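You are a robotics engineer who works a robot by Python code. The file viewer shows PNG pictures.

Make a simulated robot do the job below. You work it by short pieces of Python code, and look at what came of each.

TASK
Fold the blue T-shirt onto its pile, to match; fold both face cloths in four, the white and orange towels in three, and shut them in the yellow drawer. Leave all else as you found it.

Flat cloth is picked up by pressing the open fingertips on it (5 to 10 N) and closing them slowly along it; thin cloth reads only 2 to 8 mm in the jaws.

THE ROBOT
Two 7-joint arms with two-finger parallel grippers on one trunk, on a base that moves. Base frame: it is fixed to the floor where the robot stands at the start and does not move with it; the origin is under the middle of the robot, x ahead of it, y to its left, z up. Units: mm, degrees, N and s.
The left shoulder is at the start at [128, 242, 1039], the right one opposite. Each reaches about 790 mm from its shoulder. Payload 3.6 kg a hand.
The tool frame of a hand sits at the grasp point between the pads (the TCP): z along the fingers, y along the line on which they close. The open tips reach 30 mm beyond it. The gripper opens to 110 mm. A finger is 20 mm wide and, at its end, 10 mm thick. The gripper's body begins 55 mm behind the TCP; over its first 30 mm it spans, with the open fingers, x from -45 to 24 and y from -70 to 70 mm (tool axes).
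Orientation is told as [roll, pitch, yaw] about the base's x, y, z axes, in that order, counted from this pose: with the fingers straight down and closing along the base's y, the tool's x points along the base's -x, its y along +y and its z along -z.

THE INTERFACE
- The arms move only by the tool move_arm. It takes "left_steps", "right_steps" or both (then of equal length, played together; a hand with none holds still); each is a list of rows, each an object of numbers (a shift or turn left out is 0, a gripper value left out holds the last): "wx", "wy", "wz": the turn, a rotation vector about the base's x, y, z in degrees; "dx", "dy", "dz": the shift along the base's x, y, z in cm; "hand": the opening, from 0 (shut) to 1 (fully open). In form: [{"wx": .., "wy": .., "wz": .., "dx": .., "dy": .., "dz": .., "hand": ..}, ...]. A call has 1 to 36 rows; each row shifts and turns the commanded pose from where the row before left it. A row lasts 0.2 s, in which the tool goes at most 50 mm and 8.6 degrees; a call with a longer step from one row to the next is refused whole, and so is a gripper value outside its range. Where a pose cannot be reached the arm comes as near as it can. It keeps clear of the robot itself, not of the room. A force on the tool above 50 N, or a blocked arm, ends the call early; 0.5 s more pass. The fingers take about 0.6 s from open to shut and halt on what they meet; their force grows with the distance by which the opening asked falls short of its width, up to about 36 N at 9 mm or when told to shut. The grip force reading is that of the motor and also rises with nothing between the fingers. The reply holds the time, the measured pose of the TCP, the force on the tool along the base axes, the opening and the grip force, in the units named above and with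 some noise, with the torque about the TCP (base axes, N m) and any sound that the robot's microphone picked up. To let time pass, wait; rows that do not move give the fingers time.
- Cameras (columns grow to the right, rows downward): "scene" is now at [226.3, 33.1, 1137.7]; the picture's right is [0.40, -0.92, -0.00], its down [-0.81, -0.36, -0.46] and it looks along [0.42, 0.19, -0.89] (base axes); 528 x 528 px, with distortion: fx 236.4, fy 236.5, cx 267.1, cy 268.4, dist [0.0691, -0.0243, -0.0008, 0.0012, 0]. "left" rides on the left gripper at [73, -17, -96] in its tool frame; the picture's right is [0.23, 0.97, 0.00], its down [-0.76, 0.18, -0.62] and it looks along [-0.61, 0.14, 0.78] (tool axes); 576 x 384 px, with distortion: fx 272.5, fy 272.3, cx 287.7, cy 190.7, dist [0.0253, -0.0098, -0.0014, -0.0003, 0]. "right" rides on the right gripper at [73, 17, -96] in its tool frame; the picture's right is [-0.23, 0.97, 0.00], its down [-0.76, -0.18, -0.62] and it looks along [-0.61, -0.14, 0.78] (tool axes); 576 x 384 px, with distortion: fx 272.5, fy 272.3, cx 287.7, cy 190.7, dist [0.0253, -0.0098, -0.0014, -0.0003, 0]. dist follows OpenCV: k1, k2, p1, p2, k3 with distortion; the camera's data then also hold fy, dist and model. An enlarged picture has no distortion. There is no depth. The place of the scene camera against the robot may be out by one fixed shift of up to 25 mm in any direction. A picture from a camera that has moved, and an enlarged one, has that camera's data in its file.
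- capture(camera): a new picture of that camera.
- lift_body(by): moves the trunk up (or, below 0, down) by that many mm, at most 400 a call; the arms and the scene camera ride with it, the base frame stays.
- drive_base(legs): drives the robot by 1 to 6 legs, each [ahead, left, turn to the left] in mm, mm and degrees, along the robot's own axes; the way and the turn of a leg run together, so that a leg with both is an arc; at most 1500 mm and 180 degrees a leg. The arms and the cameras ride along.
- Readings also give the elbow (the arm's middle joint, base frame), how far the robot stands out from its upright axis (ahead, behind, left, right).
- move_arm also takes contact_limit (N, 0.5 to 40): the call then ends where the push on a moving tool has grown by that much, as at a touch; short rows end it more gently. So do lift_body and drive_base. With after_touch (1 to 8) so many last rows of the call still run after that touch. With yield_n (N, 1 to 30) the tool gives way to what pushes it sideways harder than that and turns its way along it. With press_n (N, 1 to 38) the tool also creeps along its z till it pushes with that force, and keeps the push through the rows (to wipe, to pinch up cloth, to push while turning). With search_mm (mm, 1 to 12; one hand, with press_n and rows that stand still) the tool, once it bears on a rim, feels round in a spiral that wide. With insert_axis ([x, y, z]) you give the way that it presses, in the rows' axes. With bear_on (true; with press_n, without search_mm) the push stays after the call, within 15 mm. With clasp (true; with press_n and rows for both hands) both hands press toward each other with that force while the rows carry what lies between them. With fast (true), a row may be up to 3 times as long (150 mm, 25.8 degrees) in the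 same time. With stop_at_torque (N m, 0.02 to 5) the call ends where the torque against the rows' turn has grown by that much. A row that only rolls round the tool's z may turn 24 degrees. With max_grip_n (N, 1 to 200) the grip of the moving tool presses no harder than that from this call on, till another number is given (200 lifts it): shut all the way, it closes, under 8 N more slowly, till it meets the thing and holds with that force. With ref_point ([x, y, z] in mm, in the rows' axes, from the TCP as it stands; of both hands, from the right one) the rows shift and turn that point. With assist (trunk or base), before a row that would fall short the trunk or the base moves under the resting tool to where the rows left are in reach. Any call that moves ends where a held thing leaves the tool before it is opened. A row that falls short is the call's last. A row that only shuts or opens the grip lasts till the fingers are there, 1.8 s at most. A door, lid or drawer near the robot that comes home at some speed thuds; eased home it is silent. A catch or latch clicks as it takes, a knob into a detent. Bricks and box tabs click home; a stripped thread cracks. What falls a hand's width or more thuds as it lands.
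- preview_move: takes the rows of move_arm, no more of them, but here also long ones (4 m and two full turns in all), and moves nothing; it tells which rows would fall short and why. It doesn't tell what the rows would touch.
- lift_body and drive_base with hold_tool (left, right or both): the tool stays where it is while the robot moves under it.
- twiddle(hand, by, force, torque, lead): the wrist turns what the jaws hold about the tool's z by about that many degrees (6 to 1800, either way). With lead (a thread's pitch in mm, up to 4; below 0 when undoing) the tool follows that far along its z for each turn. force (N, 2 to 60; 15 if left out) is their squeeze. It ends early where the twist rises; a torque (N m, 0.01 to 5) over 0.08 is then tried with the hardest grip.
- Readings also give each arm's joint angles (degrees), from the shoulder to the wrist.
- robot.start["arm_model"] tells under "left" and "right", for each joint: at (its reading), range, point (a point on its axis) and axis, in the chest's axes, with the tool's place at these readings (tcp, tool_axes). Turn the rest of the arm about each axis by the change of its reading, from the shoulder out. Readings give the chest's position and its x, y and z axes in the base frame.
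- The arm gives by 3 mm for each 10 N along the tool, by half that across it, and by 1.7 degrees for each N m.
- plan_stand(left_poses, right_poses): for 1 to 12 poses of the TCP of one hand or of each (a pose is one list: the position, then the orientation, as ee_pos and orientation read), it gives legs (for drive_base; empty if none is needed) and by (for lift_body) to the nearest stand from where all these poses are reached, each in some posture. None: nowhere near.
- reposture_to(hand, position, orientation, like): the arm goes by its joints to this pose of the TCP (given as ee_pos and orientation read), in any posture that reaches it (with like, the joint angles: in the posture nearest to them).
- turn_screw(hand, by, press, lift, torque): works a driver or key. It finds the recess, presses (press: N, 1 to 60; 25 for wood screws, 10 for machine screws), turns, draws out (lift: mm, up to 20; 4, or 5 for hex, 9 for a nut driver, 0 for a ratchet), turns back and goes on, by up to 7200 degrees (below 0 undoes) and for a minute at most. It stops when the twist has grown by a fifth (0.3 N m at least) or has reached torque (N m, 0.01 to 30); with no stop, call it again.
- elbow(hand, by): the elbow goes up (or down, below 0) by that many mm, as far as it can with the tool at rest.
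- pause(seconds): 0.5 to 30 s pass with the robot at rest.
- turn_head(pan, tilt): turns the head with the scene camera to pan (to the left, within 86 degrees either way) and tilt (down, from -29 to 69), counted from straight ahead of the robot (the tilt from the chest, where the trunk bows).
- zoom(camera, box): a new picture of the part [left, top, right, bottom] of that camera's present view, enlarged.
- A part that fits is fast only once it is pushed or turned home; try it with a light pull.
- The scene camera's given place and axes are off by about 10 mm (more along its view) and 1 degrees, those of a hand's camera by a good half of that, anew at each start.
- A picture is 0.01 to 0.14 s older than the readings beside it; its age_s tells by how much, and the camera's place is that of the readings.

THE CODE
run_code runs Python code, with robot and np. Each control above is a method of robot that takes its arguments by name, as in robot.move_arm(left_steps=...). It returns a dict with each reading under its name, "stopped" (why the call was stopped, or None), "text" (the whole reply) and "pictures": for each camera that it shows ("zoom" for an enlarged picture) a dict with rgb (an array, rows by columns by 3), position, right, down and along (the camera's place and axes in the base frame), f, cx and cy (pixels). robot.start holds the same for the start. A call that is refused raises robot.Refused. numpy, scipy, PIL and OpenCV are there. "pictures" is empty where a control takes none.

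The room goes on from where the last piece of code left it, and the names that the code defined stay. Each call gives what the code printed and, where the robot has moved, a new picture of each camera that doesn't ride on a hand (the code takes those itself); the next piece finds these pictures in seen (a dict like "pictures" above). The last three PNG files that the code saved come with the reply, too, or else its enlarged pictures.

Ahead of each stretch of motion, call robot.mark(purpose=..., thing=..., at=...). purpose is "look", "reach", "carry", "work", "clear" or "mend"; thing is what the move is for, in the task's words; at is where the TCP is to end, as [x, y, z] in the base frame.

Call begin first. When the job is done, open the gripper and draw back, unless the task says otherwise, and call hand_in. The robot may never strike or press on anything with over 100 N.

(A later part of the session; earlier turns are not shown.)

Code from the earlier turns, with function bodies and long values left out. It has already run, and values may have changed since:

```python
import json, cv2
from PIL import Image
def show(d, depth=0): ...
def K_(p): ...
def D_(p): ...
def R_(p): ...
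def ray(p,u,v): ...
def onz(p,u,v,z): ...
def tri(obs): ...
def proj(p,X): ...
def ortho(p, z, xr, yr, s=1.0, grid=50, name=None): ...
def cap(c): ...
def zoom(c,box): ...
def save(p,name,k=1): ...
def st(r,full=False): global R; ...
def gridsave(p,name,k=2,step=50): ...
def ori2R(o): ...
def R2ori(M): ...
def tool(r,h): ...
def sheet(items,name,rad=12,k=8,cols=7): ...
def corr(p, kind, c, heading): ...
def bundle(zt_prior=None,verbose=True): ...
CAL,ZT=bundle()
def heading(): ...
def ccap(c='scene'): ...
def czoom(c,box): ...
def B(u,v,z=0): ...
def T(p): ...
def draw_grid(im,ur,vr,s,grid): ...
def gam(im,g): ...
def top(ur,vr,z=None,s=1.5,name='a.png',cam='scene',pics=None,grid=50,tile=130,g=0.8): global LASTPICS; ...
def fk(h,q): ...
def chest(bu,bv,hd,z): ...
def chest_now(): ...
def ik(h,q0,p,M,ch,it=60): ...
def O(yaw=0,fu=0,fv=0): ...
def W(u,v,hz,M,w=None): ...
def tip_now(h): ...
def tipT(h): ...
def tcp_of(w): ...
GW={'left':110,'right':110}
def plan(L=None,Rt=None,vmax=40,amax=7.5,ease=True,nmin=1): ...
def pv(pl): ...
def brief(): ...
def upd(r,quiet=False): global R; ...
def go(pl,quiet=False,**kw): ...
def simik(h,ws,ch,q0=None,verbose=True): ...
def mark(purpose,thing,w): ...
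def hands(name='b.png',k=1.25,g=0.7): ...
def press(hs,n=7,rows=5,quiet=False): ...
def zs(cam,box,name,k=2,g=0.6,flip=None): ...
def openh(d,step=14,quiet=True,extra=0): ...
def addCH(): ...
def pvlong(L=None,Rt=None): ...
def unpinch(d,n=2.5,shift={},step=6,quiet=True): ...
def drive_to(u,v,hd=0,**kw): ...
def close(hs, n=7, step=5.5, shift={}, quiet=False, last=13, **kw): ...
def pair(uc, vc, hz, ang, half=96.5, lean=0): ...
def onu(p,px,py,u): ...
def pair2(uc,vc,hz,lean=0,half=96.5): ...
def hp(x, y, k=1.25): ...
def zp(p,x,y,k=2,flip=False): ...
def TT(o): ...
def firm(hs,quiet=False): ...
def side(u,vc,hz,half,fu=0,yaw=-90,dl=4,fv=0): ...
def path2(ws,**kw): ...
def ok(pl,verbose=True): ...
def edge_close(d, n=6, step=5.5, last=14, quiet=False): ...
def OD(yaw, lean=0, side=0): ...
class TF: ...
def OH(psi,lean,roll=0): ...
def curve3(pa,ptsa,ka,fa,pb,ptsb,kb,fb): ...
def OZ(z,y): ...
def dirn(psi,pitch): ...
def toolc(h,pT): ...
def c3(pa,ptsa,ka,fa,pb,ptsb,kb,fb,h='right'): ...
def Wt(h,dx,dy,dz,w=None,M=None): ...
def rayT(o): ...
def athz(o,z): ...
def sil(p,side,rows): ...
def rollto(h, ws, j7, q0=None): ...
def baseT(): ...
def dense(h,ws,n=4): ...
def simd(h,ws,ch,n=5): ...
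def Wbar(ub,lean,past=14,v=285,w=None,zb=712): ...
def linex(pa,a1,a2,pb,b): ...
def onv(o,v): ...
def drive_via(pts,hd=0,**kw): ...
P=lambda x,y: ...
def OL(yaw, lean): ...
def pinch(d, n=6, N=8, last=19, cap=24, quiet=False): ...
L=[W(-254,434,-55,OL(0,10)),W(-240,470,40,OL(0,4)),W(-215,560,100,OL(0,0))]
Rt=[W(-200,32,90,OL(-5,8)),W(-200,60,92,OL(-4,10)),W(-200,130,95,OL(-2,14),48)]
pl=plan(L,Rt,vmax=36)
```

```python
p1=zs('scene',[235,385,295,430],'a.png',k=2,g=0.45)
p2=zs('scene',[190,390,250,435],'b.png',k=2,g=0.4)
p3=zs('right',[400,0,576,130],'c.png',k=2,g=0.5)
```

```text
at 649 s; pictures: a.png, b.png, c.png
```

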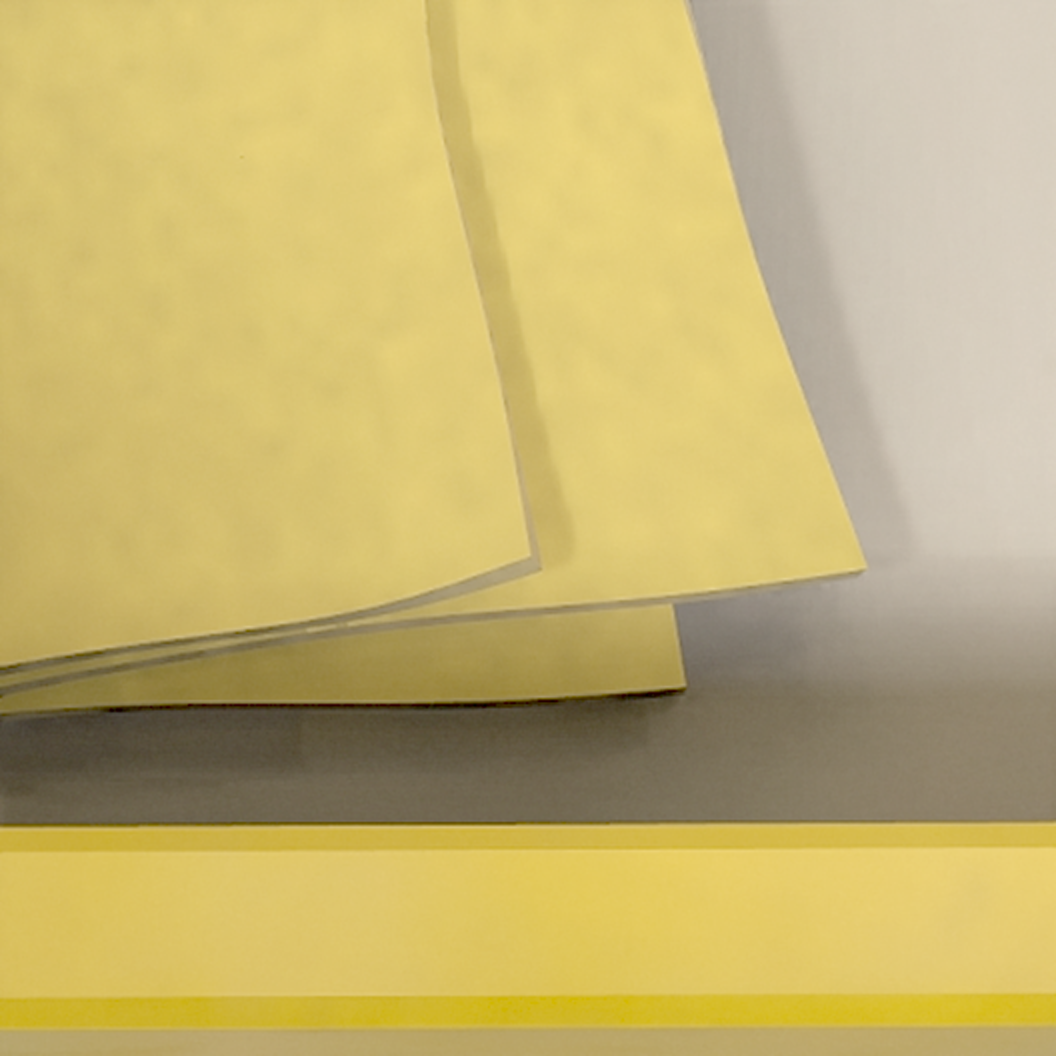

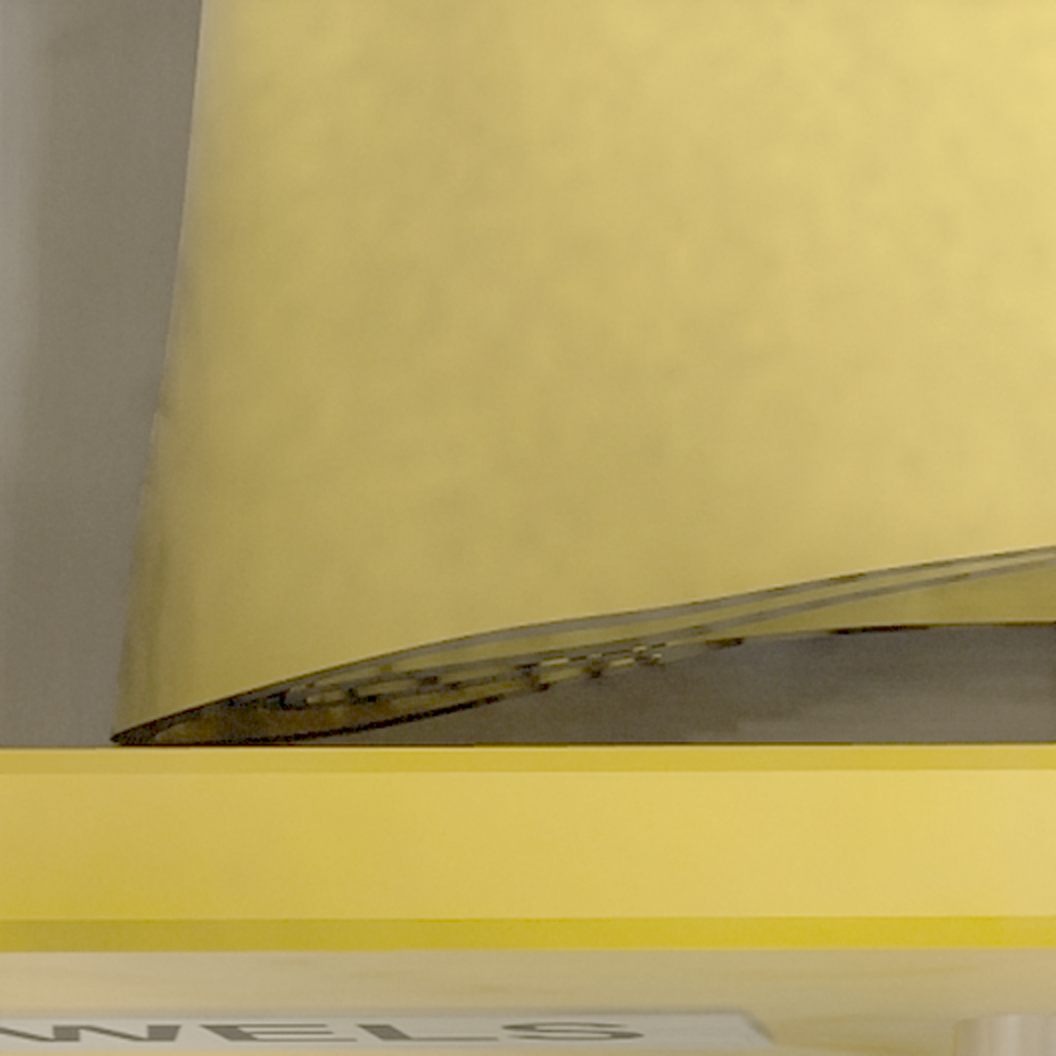

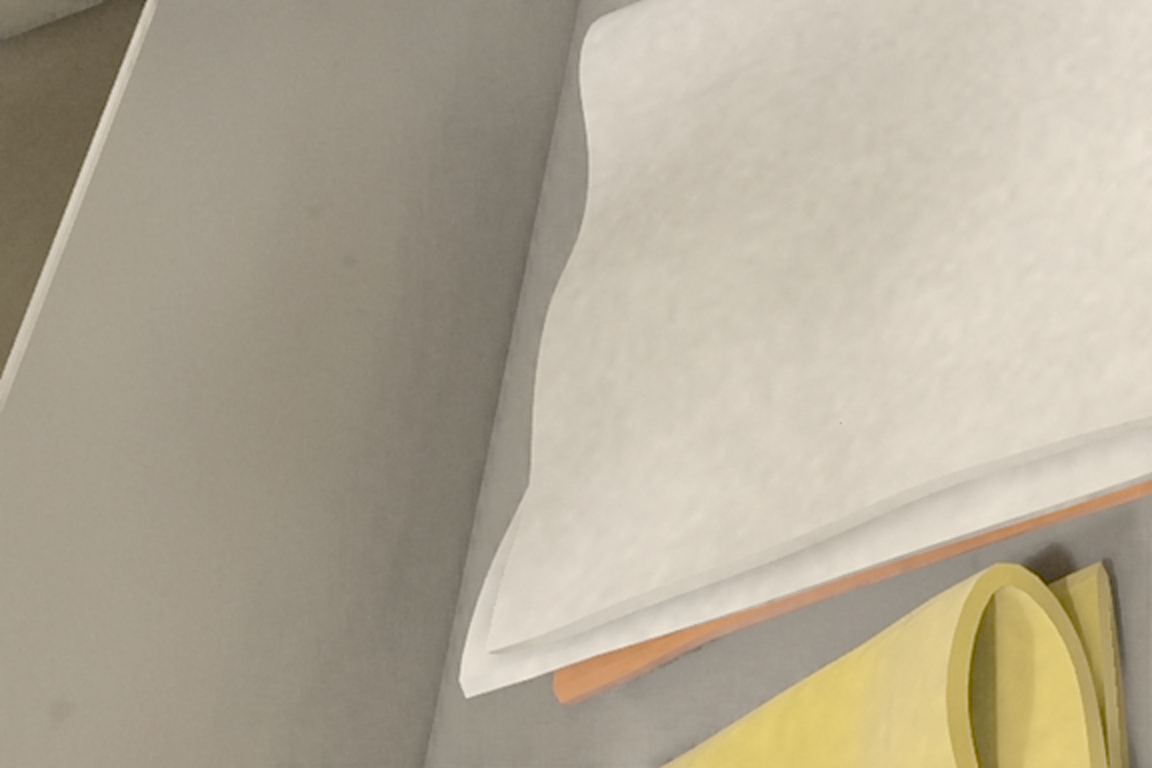

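```python
mark('reach','teal face cloth',W(183,1722,15,O()))
drive_via([(-630,790),(-262,1770)])
_=top((50,330),(1620,1940),z=ZT+15,s=3,name='a.png')
s=ccap('scene'); uv=proj(s,np.array([B(183,1782,ZT+15)]))[0]
p1=zs('scene',[int(uv[0]-70),int(uv[1]-70),int(uv[0]+70),int(uv[1]+70)],'b.png',k=2,g=0.7)
```

```text
t=657.5 stop=None base=[-277. 1816.] hd=0.2 chestz=1088.2
 l: tip=[ 145.4 2070.8  100.2] o=[ 0.3 -0.4  1. ] F=[0.0, -0.3, 0.6] w=38.1 g=0.1 q=[142, 58, -125, 128, 130, -91, 91]
 r: tip=[ 168.7 1641.5   95. ] o=[14.2  0.2 -0.9] F=[-0.1, 0.1, -0.5] w=48.3 g=0.1 q=[119, 55, -102, 124, -102, 86, -138]
at 657 s; pictures: scene, a.png, b.png
```

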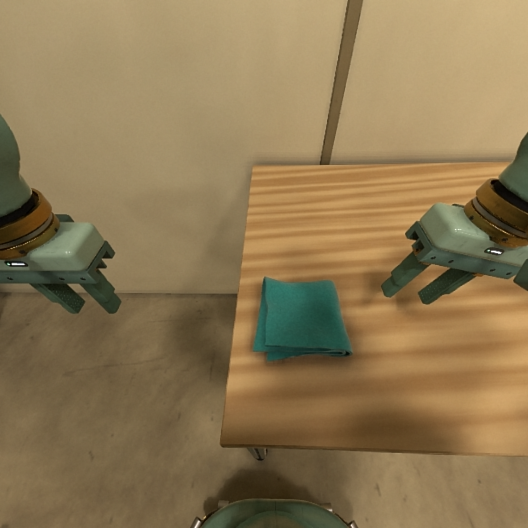

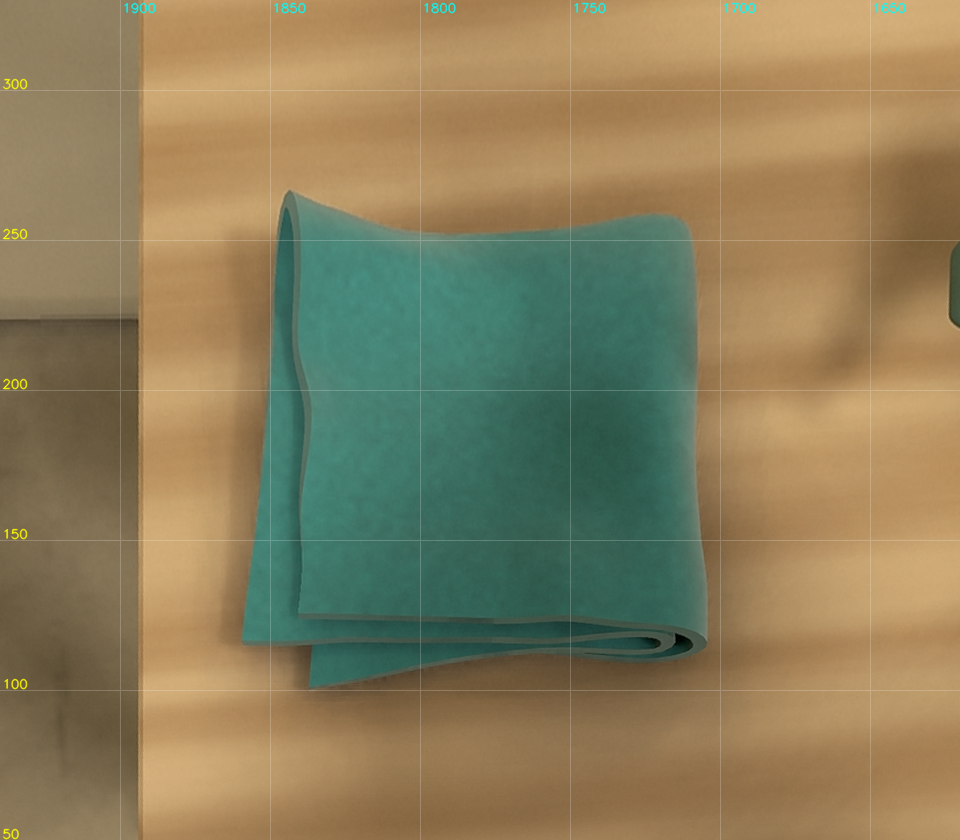

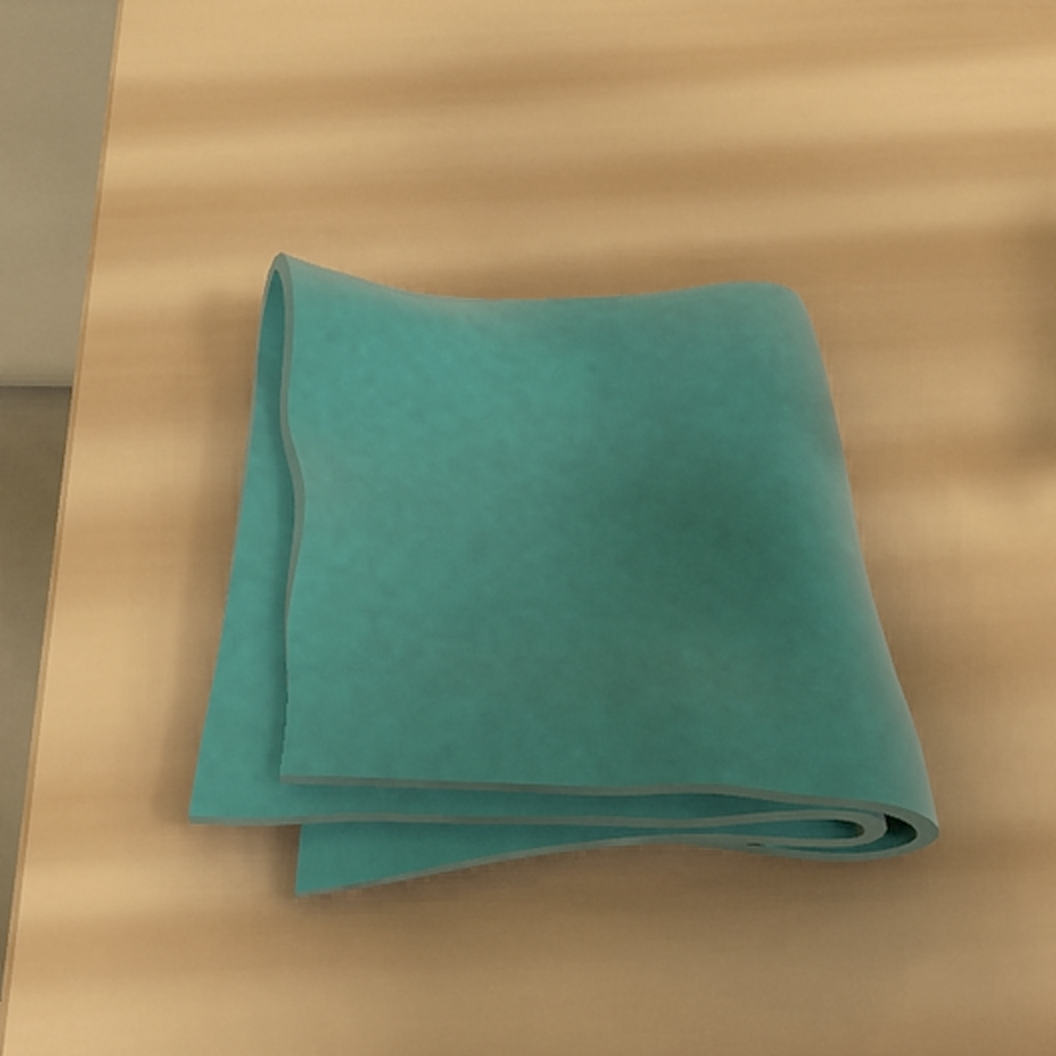

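```python
Rt=[W(182,1722,44,OL(-1,16.5),48)]
pl=plan(None,Rt,vmax=32)
if ok(pl):
    go(pl)
    pr=ccap('right')
    b=top((80,280),(1660,1820),z=ZT+9,s=4,name=None,pics=[pr])
    Image.fromarray(draw_grid(gam(b,.6),(80,280),(1660,1820),4,20)).save('a.png')
```

```text
rows 5 every row is in reach
t=658.8 stop=None base=[-277. 1816.] hd=0.2 chestz=1088.2
 l: tip=[ 145.5 2070.9  100. ] o=[ 0.3 -0.4  1. ] F=[0.2, -0.2, 0.9] w=38.1 g=0.0 q=[142, 58, -125, 128, 130, -91, 91]
 r: tip=[ 182.4 1722.8   44.1] o=[16.4 -0.  -0.9] F=[0.1, 0.1, -0.5] w=48.3 g=0.1 q=[110, 41, -101, 118, -108, 77, -125]
  >> right joints allow a turn about the tool's z of: [330.0, -50.0]
at 659 s; pictures: scene, a.png
```

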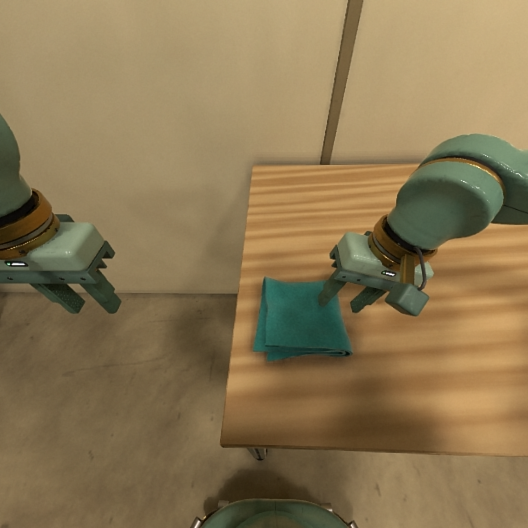

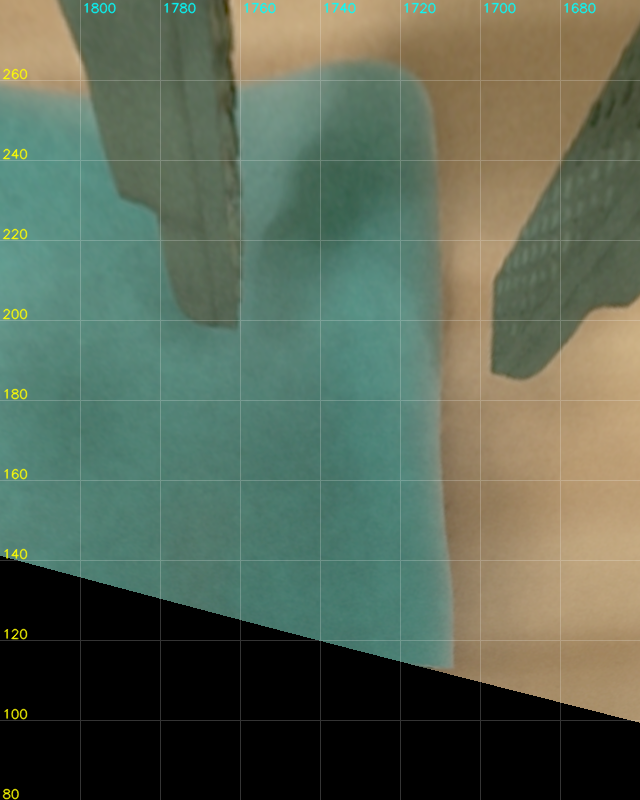

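```python
Rt=[W(183,1727,11.5,OL(-1,16.5))]
pl=plan(None,Rt,vmax=14)
if ok(pl):
    go(pl,quiet=True); press(['right'],6)
    pinch({'right':(-1,1,17.3)}); firm(['right'])
    p3=zs('right',[130,0,450,210],'b.png',k=2,g=0.6)
```

```text
rows 4 every row is in reach
t=661.1 stop=None base=[-277. 1816.] hd=0.2 chestz=1088.2
 l: tip=[ 145.2 2071.2   99.4] o=[ 0.2 -0.4  1. ] F=[0.1, -0.2, 0.9] w=38.1 g=0.1 q=[142, 58, -125, 128, 130, -91, 91]
 r: tip=[ 183.  1727.5    8.3] o=[16.2 -0.1 -0.8] F=[1.6, -0.9, 5.7] w=48.3 g=0.1 q=[105, 40, -103, 117, -112, 74, -123]
  >> right joints allow a turn about the tool's z of: [330.0, -50.0]
t=664.0 stop=None base=[-277. 1816.] hd=0.2 chestz=1088.2
 l: tip=[ 145.1 2071.    99.8] o=[ 0.3 -0.4  1. ] F=[0.1, 0.1, 0.7] w=38.1 g=0.1 q=[142, 58, -125, 128, 130, -91, 91]
 r: tip=[ 183.3 1742.5   10.3] o=[24.6 -0.  -1.3] F=[1.3, -0.8, 5.1] w=12.2 g=33.6 q=[101, 43, -100, 117, -110, 66, -124]
  >> right joints allow a turn about the tool's z of: [330.0, -50.0]
at 664 s; pictures: scene, b.png
```

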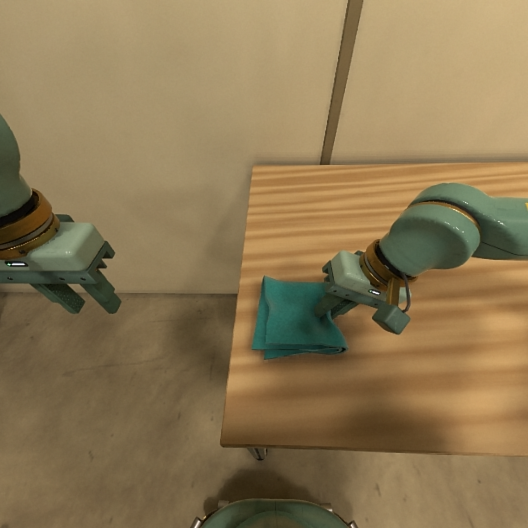

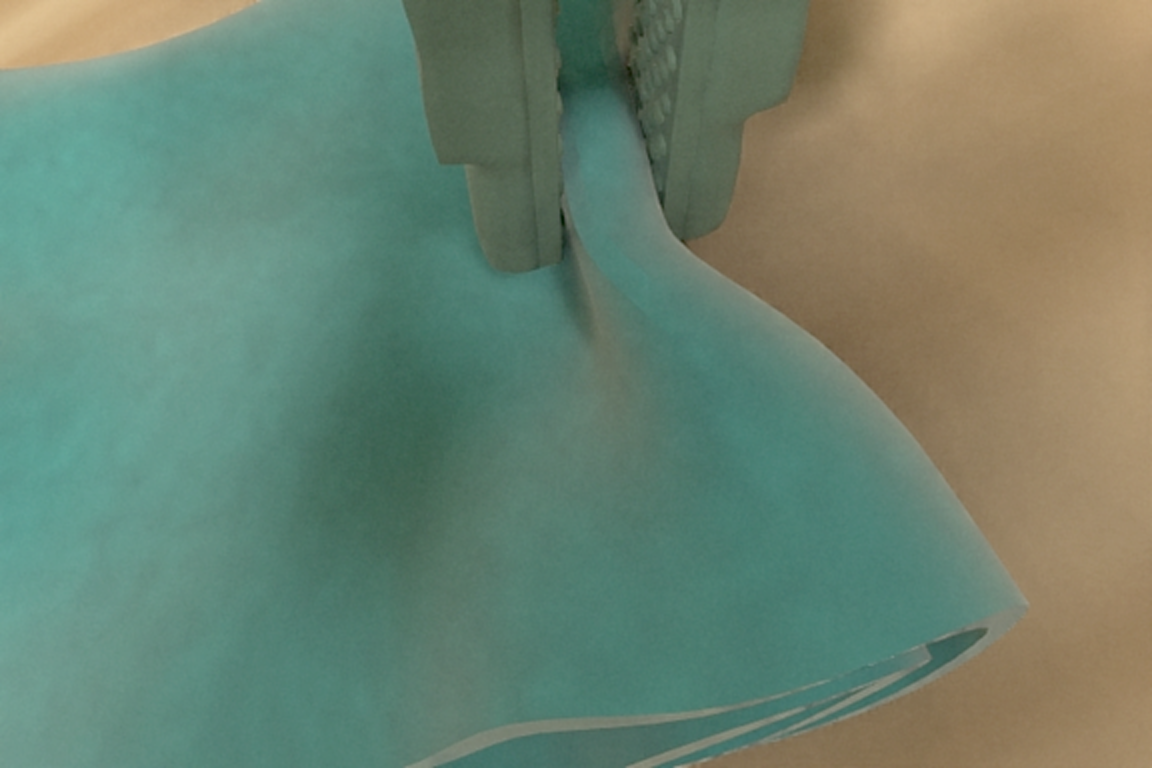

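```python
Rt=[W(183,1747,36,OL(-1,24)),W(180,1750,92,OL(-1,18)),W(160,1740,152,OL(0,10))]
pl=plan(None,Rt,vmax=22)
if ok(pl):
    mark('carry','teal face cloth',W(-256,170,-116,O())); go(pl)
    p1=zs('scene',[250,180,450,380],'b.png',k=2,g=0.6)
    if R['right_gripper_width']>8:
        drive_via([(-650,820)])
```

```text
rows 8 every row is in reach
t=666.1 stop=None base=[-277. 1816.] hd=0.2 chestz=1088.2
 l: tip=[ 145.3 2071.1   99.7] o=[ 0.3 -0.4  1. ] F=[0.3, 0.1, 0.6] w=38.1 g=0.1 q=[142, 58, -125, 128, 130, -91, 91]
 r: tip=[ 159.1 1740.6  149.2] o=[ 9.9 -0.1 -0.1] F=[0.4, -0.1, -0.8] w=11.5 g=31.1 q=[124, 35, -95, 118, -100, 93, -125]
  >> right joints allow a turn about the tool's z of: [330.0, -40.0]
t=673.5 stop=None base=[-662.  844.] hd=-0.6 chestz=1088.3
 l: tip=[-231.5 1097.1   99.9] o=[ 0.2 -0.4 -0. ] F=[0.1, -0.2, 0.7] w=38.1 g=0.0 q=[142, 58, -125, 128, 130, -91, 91]
 r: tip=[-223.6  766.1  149.3] o=[ 9.9 -0.1 -1.1] F=[0.0, 0.1, -1.0] w=11.5 g=30.6 q=[124, 35, -95, 118, -100, 93, -125]
at 674 s; pictures: scene, b.png
```

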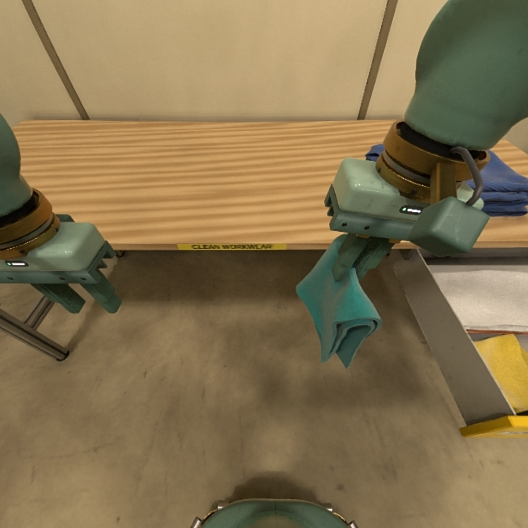

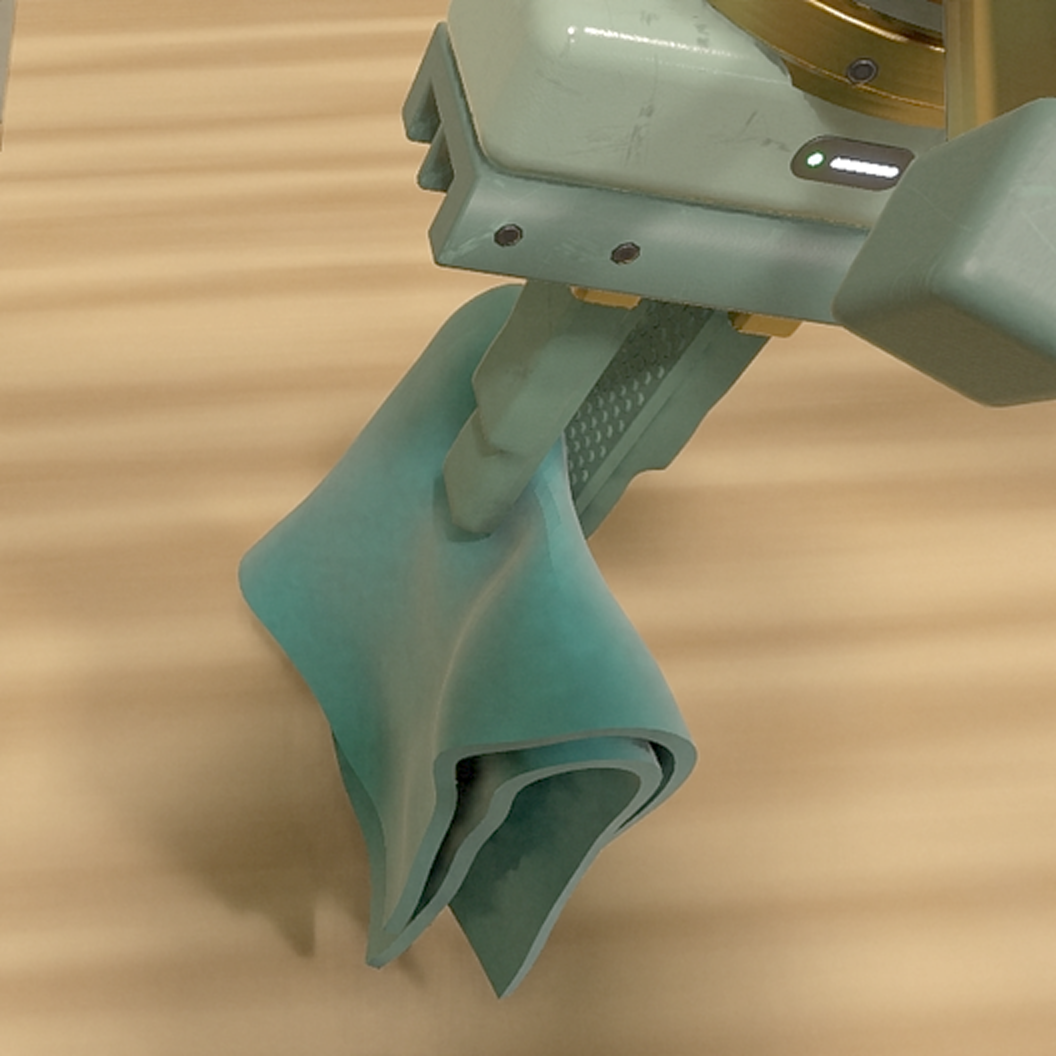

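```python
ch=chest(-725,300,0,1088)
ws=[W(-256,225,150,OL(0,10)),W(-256,300,-10,OL(0,18)),W(-256,235,-46,OL(0,27)),W(-256,165,-116,OL(0,-3)),W(-256,145,-104,OL(0,-11)),W(-300,160,40,OL(0,0)),W(-430,270,0,O(0,5,0)),W(-425,285,-98,O(0,5,0)),W(-250,285,-98,O(0,15,0)),W(-66,285,-98,O(0,25,0))]
q,_=simik('right',ws,ch)
ws=[W(-290,550,100,O()),W(-270,400,-40,O()),W(-270,360,-112,O()),W(-430,300,0,O(0,5,0)),W(-425,285,-98,O(0,5,0)),W(-250,285,-98,O(0,15,0)),W(-66,285,-98,O(0,25,0))]
q,_=simik('left',ws,ch)
print(robot.start['arm_model']['right']['range'])
```

```text
r [-256.  225.  951.] err 0.0 0.0 q [ 123.   33.  -97.  110.  -99.   93. -132.] elb [-352.  -86. 1170.] d 391.0
r [-256.  300.  791.] err 0.0 0.0 q [ 101.   24. -101.  106. -114.   72. -118.] elb [-321.  -44. 1058.] d 408.0
r [-256.  235.  755.] err 0.0 0.0 q [  93.   40. -101.  110. -111.   59. -128.] elb [-366. -122. 1026.] d 391.0
r [-256.  165.  685.] err 0.0 0.0 q [  99.   28. -117.  103. -125.   78. -122.] elb [-331.  -67. 1042.] d 419.0
r [-256.  145.  697.] err 0.0 0.0 q [ 102.   26. -119.  103. -127.   86. -124.] elb [-325.  -56. 1055.] d 418.0
r [-300.  160.  841.] err 0.0 0.0 q [ 117.   39. -108.  124. -115.   91. -123.] elb [-359. -115. 1129.] d 333.0
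r [-430.  270.  801.] err 0.0 0.0 q [ 103.   11. -104.  137. -137.  101.  -85.] elb [-305.   24. 1070.] d 277.0
r [-425.  285.  703.] err 0.0 0.0 q [  97.    5. -120.  126. -144.   87.  -78.] elb [-307.   54. 1031.] d 327.0
r [-250.  285.  703.] err 0.0 0.0 q [ 102.   10. -119.  103. -138.   77.  -97.] elb [-305.   31. 1055.] d 418.0
r [-66. 285. 703.] err 0.0 0.0 q [  97.    2. -116.   63. -130.   64. -121.] elb [-308.   71. 1029.] d 541.0
l [-290.  550.  901.] err 0.0 0.0 q [ 138.   56. -122.  125.  131.  -92.   90.] elb [-446.  787. 1177.] d 328.0
l [-270.  400.  761.] err 0.0 0.0 q [ 113.   25. -119.  111.  109.  -75.  105.] elb [-324.  653. 1111.] d 388.0
l [-270.  360.  689.] err 0.0 0.0 q [ 100.   17. -118.  101.  100.  -73.  107.] elb [-312.  610. 1048.] d 428.0
l [-430.  300.  801.] err 0.0 0.0 q [ 125.   -2. -117.  132.  103.  -69.  151.] elb [-321.  503. 1182.] d 300.0
l [-425.  285.  703.] err 0.1 0.0 q [ 108.   -7. -126.  121.   88.  -71.  153.] elb [-308.  481. 1086.] d 348.0
l [-250.  285.  703.] err 0.1 0.0 q [ 108.    0. -126.   99.   89.  -67.  127.] elb [-303.  519. 1086.] d 435.0
l [-66. 285. 703.] err 0.0 0.0 q [  98.   -4. -120.   57.   90.  -61.   92.] elb [-310.  494. 1034.] d 554.0
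[[-66.0, 170.0], [-23.0, 147.0], [-147.0, 147.0], [2.0, 144.0], [-164.0, 164.0], [-164.0, 164.0], [-172.0, 172.0]]
at 674 s; pictures: none, as the robot has not moved
```

```python
drive_to(-725,300)
_=top((-400,100),(40,540),z=ZT-116,s=2,name='a.png')
```

```text
t=679.2 stop=None base=[-722.  304.] hd=-1.2 chestz=1088.0
 l: tip=[-294.6  549.6  100. ] o=[ 0.3 -0.4 -0.5] F=[0.4, -0.2, 0.7] w=38.1 g=0.1 q=[142, 58, -125, 128, 130, -91, 91]
 r: tip=[-289.   218.3  149.3] o=[ 9.9 -0.1 -1.5] F=[0.2, 0.1, -0.8] w=11.5 g=30.4 q=[124, 35, -95, 118, -100, 93, -125]
at 682 s; pictures: scene, a.png
```

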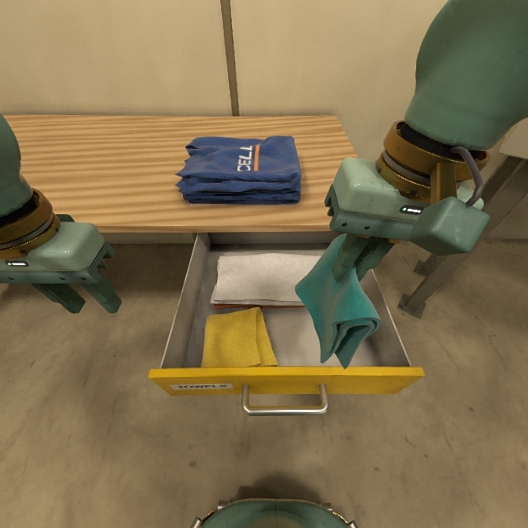

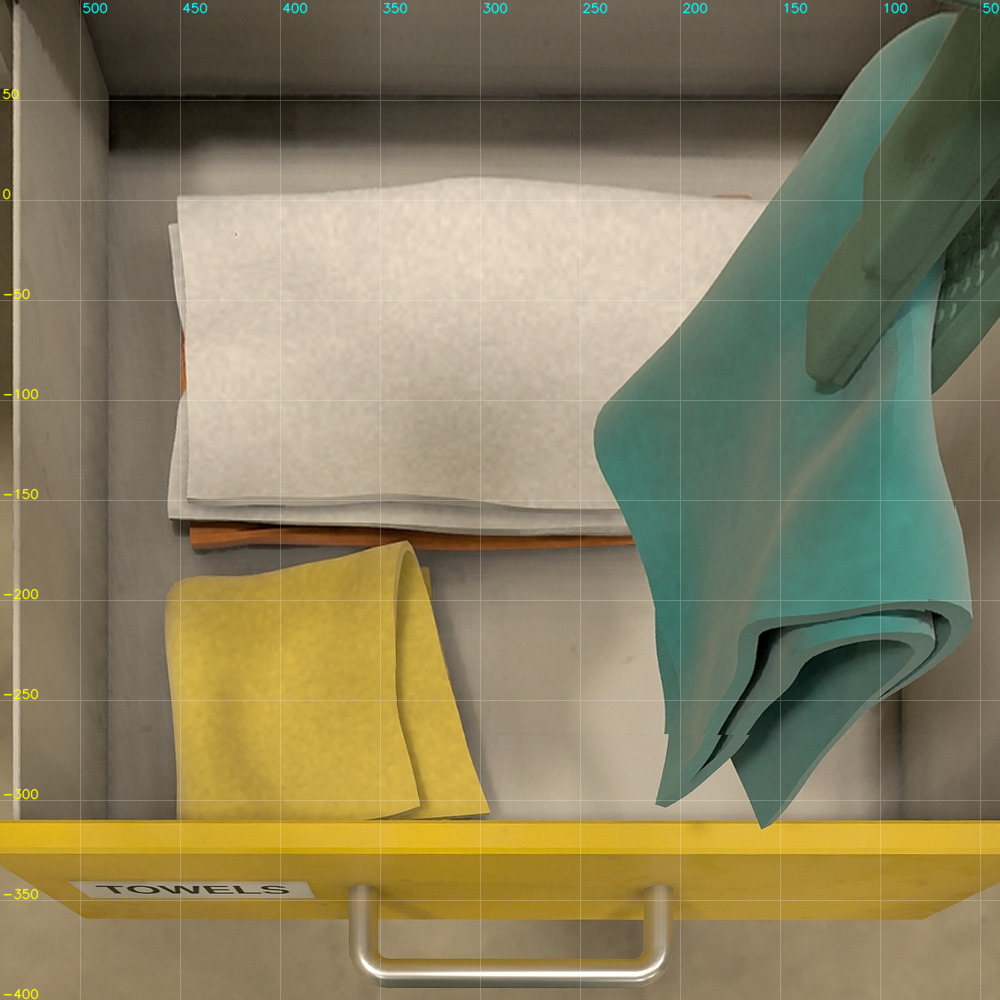

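```python
Rt=[W(-256,255,100,OL(0,15)),W(-253,288,5,OL(0,22))]
pl=plan(None,Rt,vmax=24)
if ok(pl):
    mark('carry','teal face cloth',W(-254,160,-117,O())); go(pl,quiet=True)
p1=zs('scene',[200,250,360,410],'c.png',k=2,g=0.6)
Rt=[W(-253,284,-14,OL(0,24)),W(-253,260,-27,OL(0,27)),W(-253,229,-49,OL(0,27)),W(-253,193,-79,OL(0,20)),W(-253,170,-103,OL(0,7)),W(-253,159,-116,OL(0,-3))]
pl=plan(None,Rt,vmax=14)
if ok(pl):
    go(pl)
    _=top((-400,-100),(60,360),z=ZT-118,s=3,name='a.png')
    pr=ccap('right'); Image.fromarray(cv2.resize(gam(pr['rgb'],0.6)[::-1,::-1],None,fx=2,fy=2,interpolation=cv2.INTER_CUBIC)).save('b.png')
```

```text
rows 9 every row is in reach
rows 15 every row is in reach
t=687.9 stop=None base=[-722.  304.] hd=-1.2 chestz=1088.2
 l: tip=[-294.8  550.    99.9] o=[ 0.3 -0.4 -0.5] F=[0.1, -0.2, 0.7] w=38.1 g=0.1 q=[142, 58, -125, 128, 130, -91, 91]
 r: tip=[-252.6  158.5 -115.6] o=[-3.2 -0.1  0.2] F=[-0.2, 0.2, 0.5] w=11.2 g=29.8 q=[98, 28, -116, 102, -126, 78, -125]
  >> right joints allow a turn about the tool's z of: [320.0, -60.0]
at 688 s; pictures: scene, c.png, a.png, b.png
```

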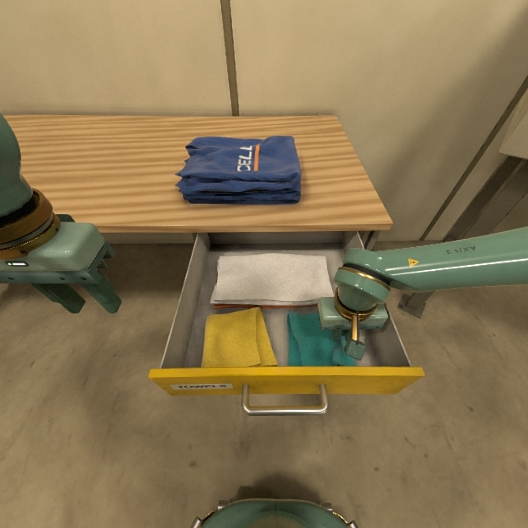

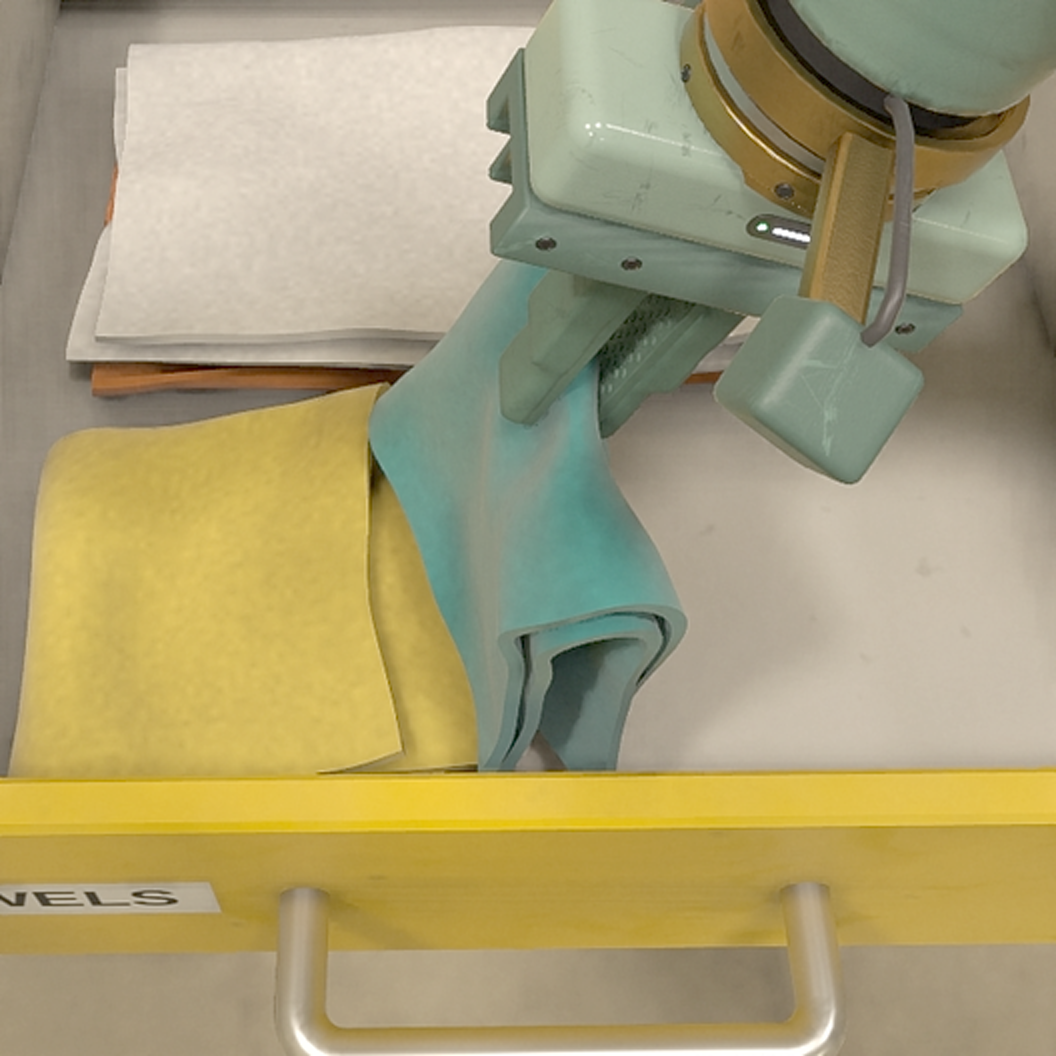

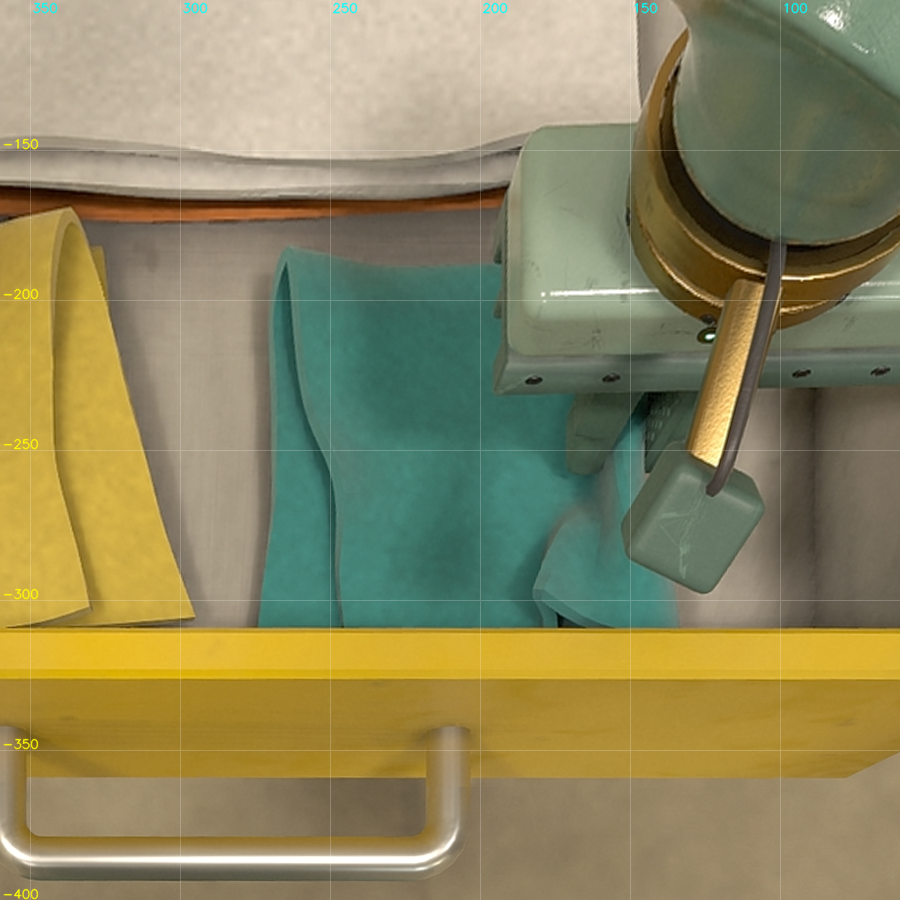

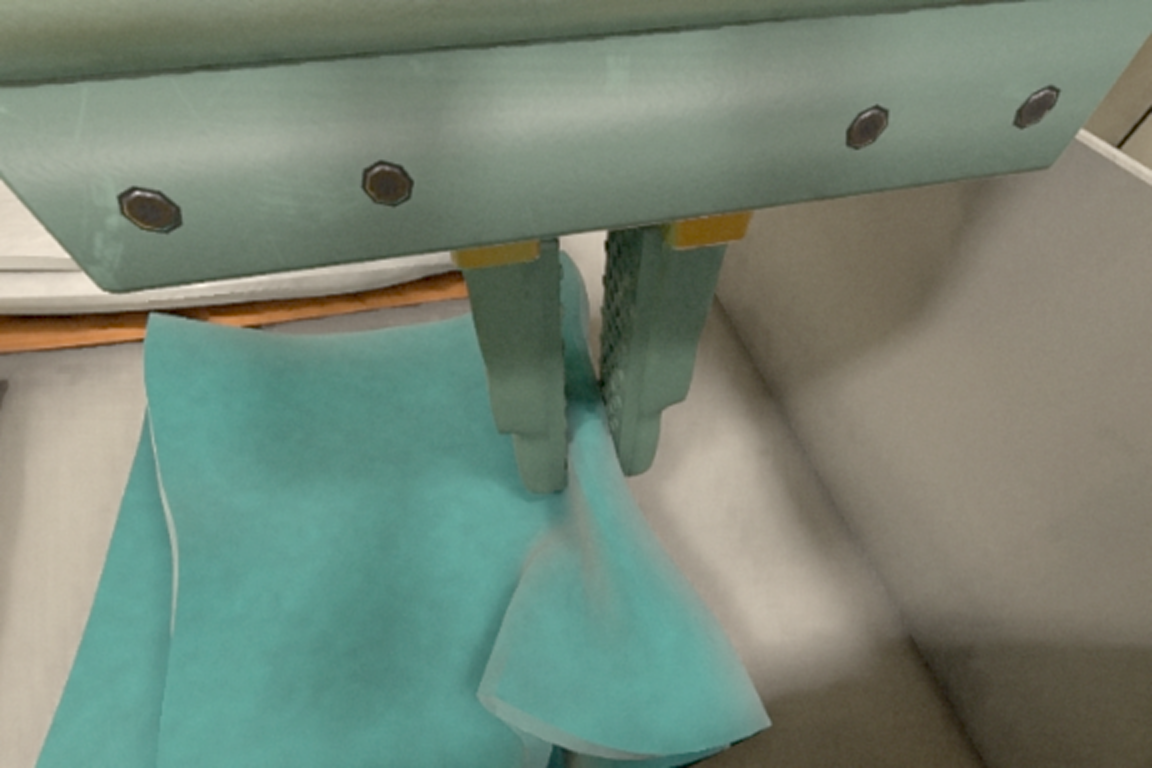

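```python
GW['right']=R['right_gripper_width']
Rt=[W(-253,152,-113,OL(0,-6),38),W(-253,142,-105,OL(0,-11))]
pl=plan(None,Rt,vmax=5,ease=False)
mark('clear','teal face cloth',W(-300,160,40,O()))
if ok(pl):
    go(pl)
    _=top((-400,-100),(60,360),z=ZT-118,s=3,name='a.png')
    pr=ccap('right'); Image.fromarray(cv2.resize(gam(pr['rgb'],0.6)[::-1,::-1],None,fx=2,fy=2,interpolation=cv2.INTER_CUBIC)).save('b.png')
```

```text
rows 4 every row is in reach
t=689.2 stop=None base=[-722.  304.] hd=-1.2 chestz=1088.2
 l: tip=[-294.8  549.9   99.9] o=[ 0.3 -0.4 -0.5] F=[0.2, -0.1, 0.5] w=38.1 g=0.1 q=[142, 58, -125, 128, 130, -91, 91]
 r: tip=[-253.5  142.2 -105.3] o=[-10.7   0.1   0.1] F=[-0.2, 0.2, -0.2] w=38.1 g=0.0 q=[102, 25, -120, 102, -126, 85, -125]
  >> right joints allow a turn about the tool's z of: [320.0, -50.0]
at 689 s; pictures: scene, a.png, b.png
```

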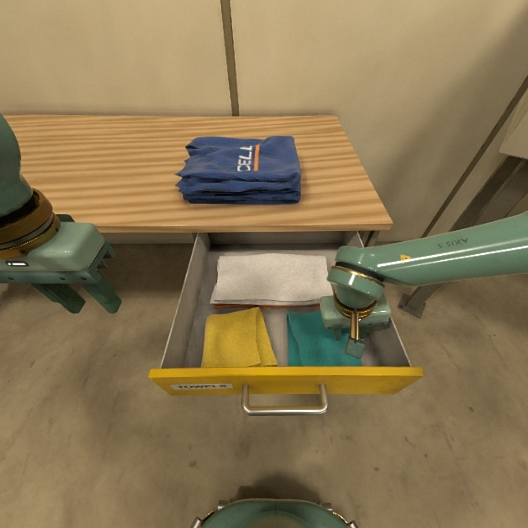

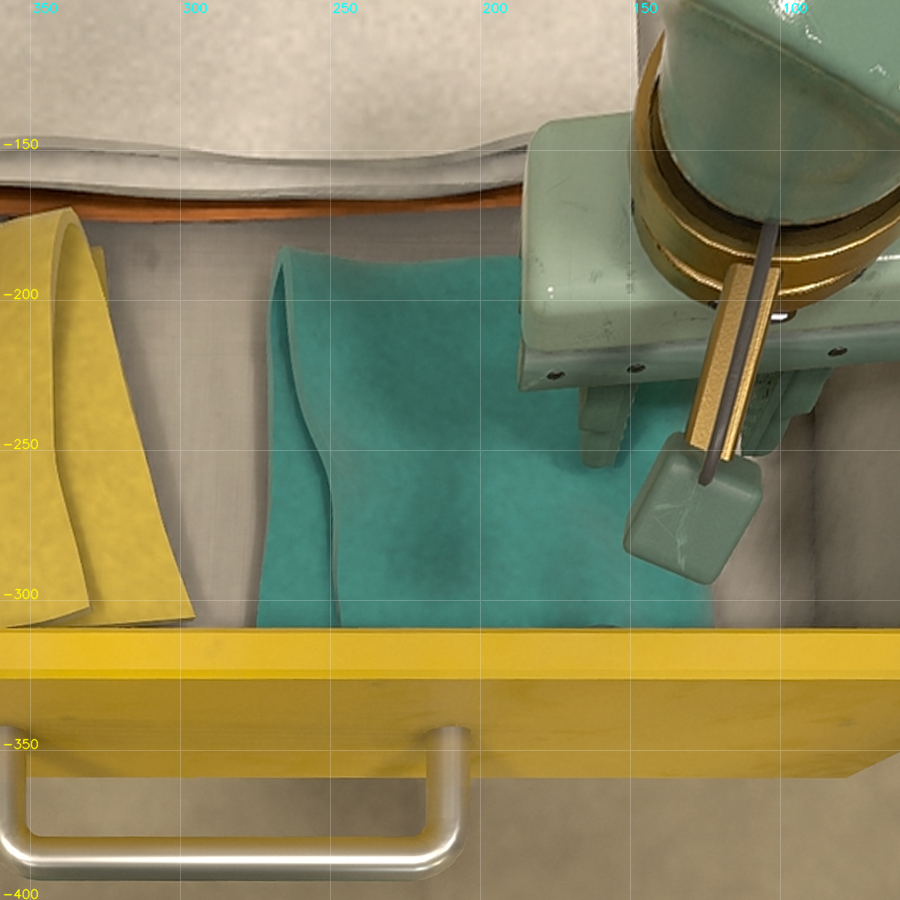

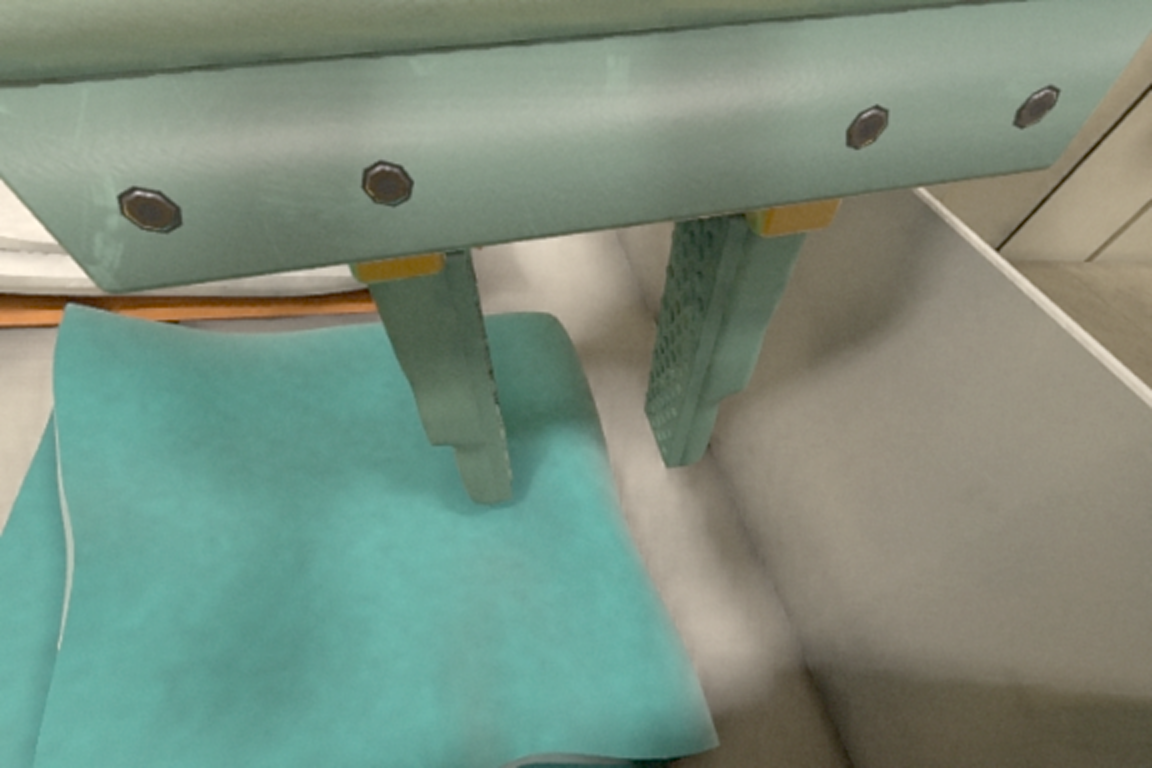

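```python
pl_=ccap('left')
uv=proj(pl_,np.array([B(-320,265,ZT-128),B(-185,265,ZT-128),B(-320,330,ZT-128)])); print(uv)
Image.fromarray(cv2.resize(gam(pl_['rgb'],0.6)[::-1,::-1],None,fx=2,fy=2,interpolation=cv2.INTER_CUBIC)).save('a.png')
p2=zs('left',[40,0,220,120],'b.png',k=2,g=0.5)
```

```text
[[ -0.69277268 -50.13376841]
 [ 43.13916952  88.49755384]
 [ 72.7788282  -31.28588338]]
at 689 s; pictures: a.png, b.png
```

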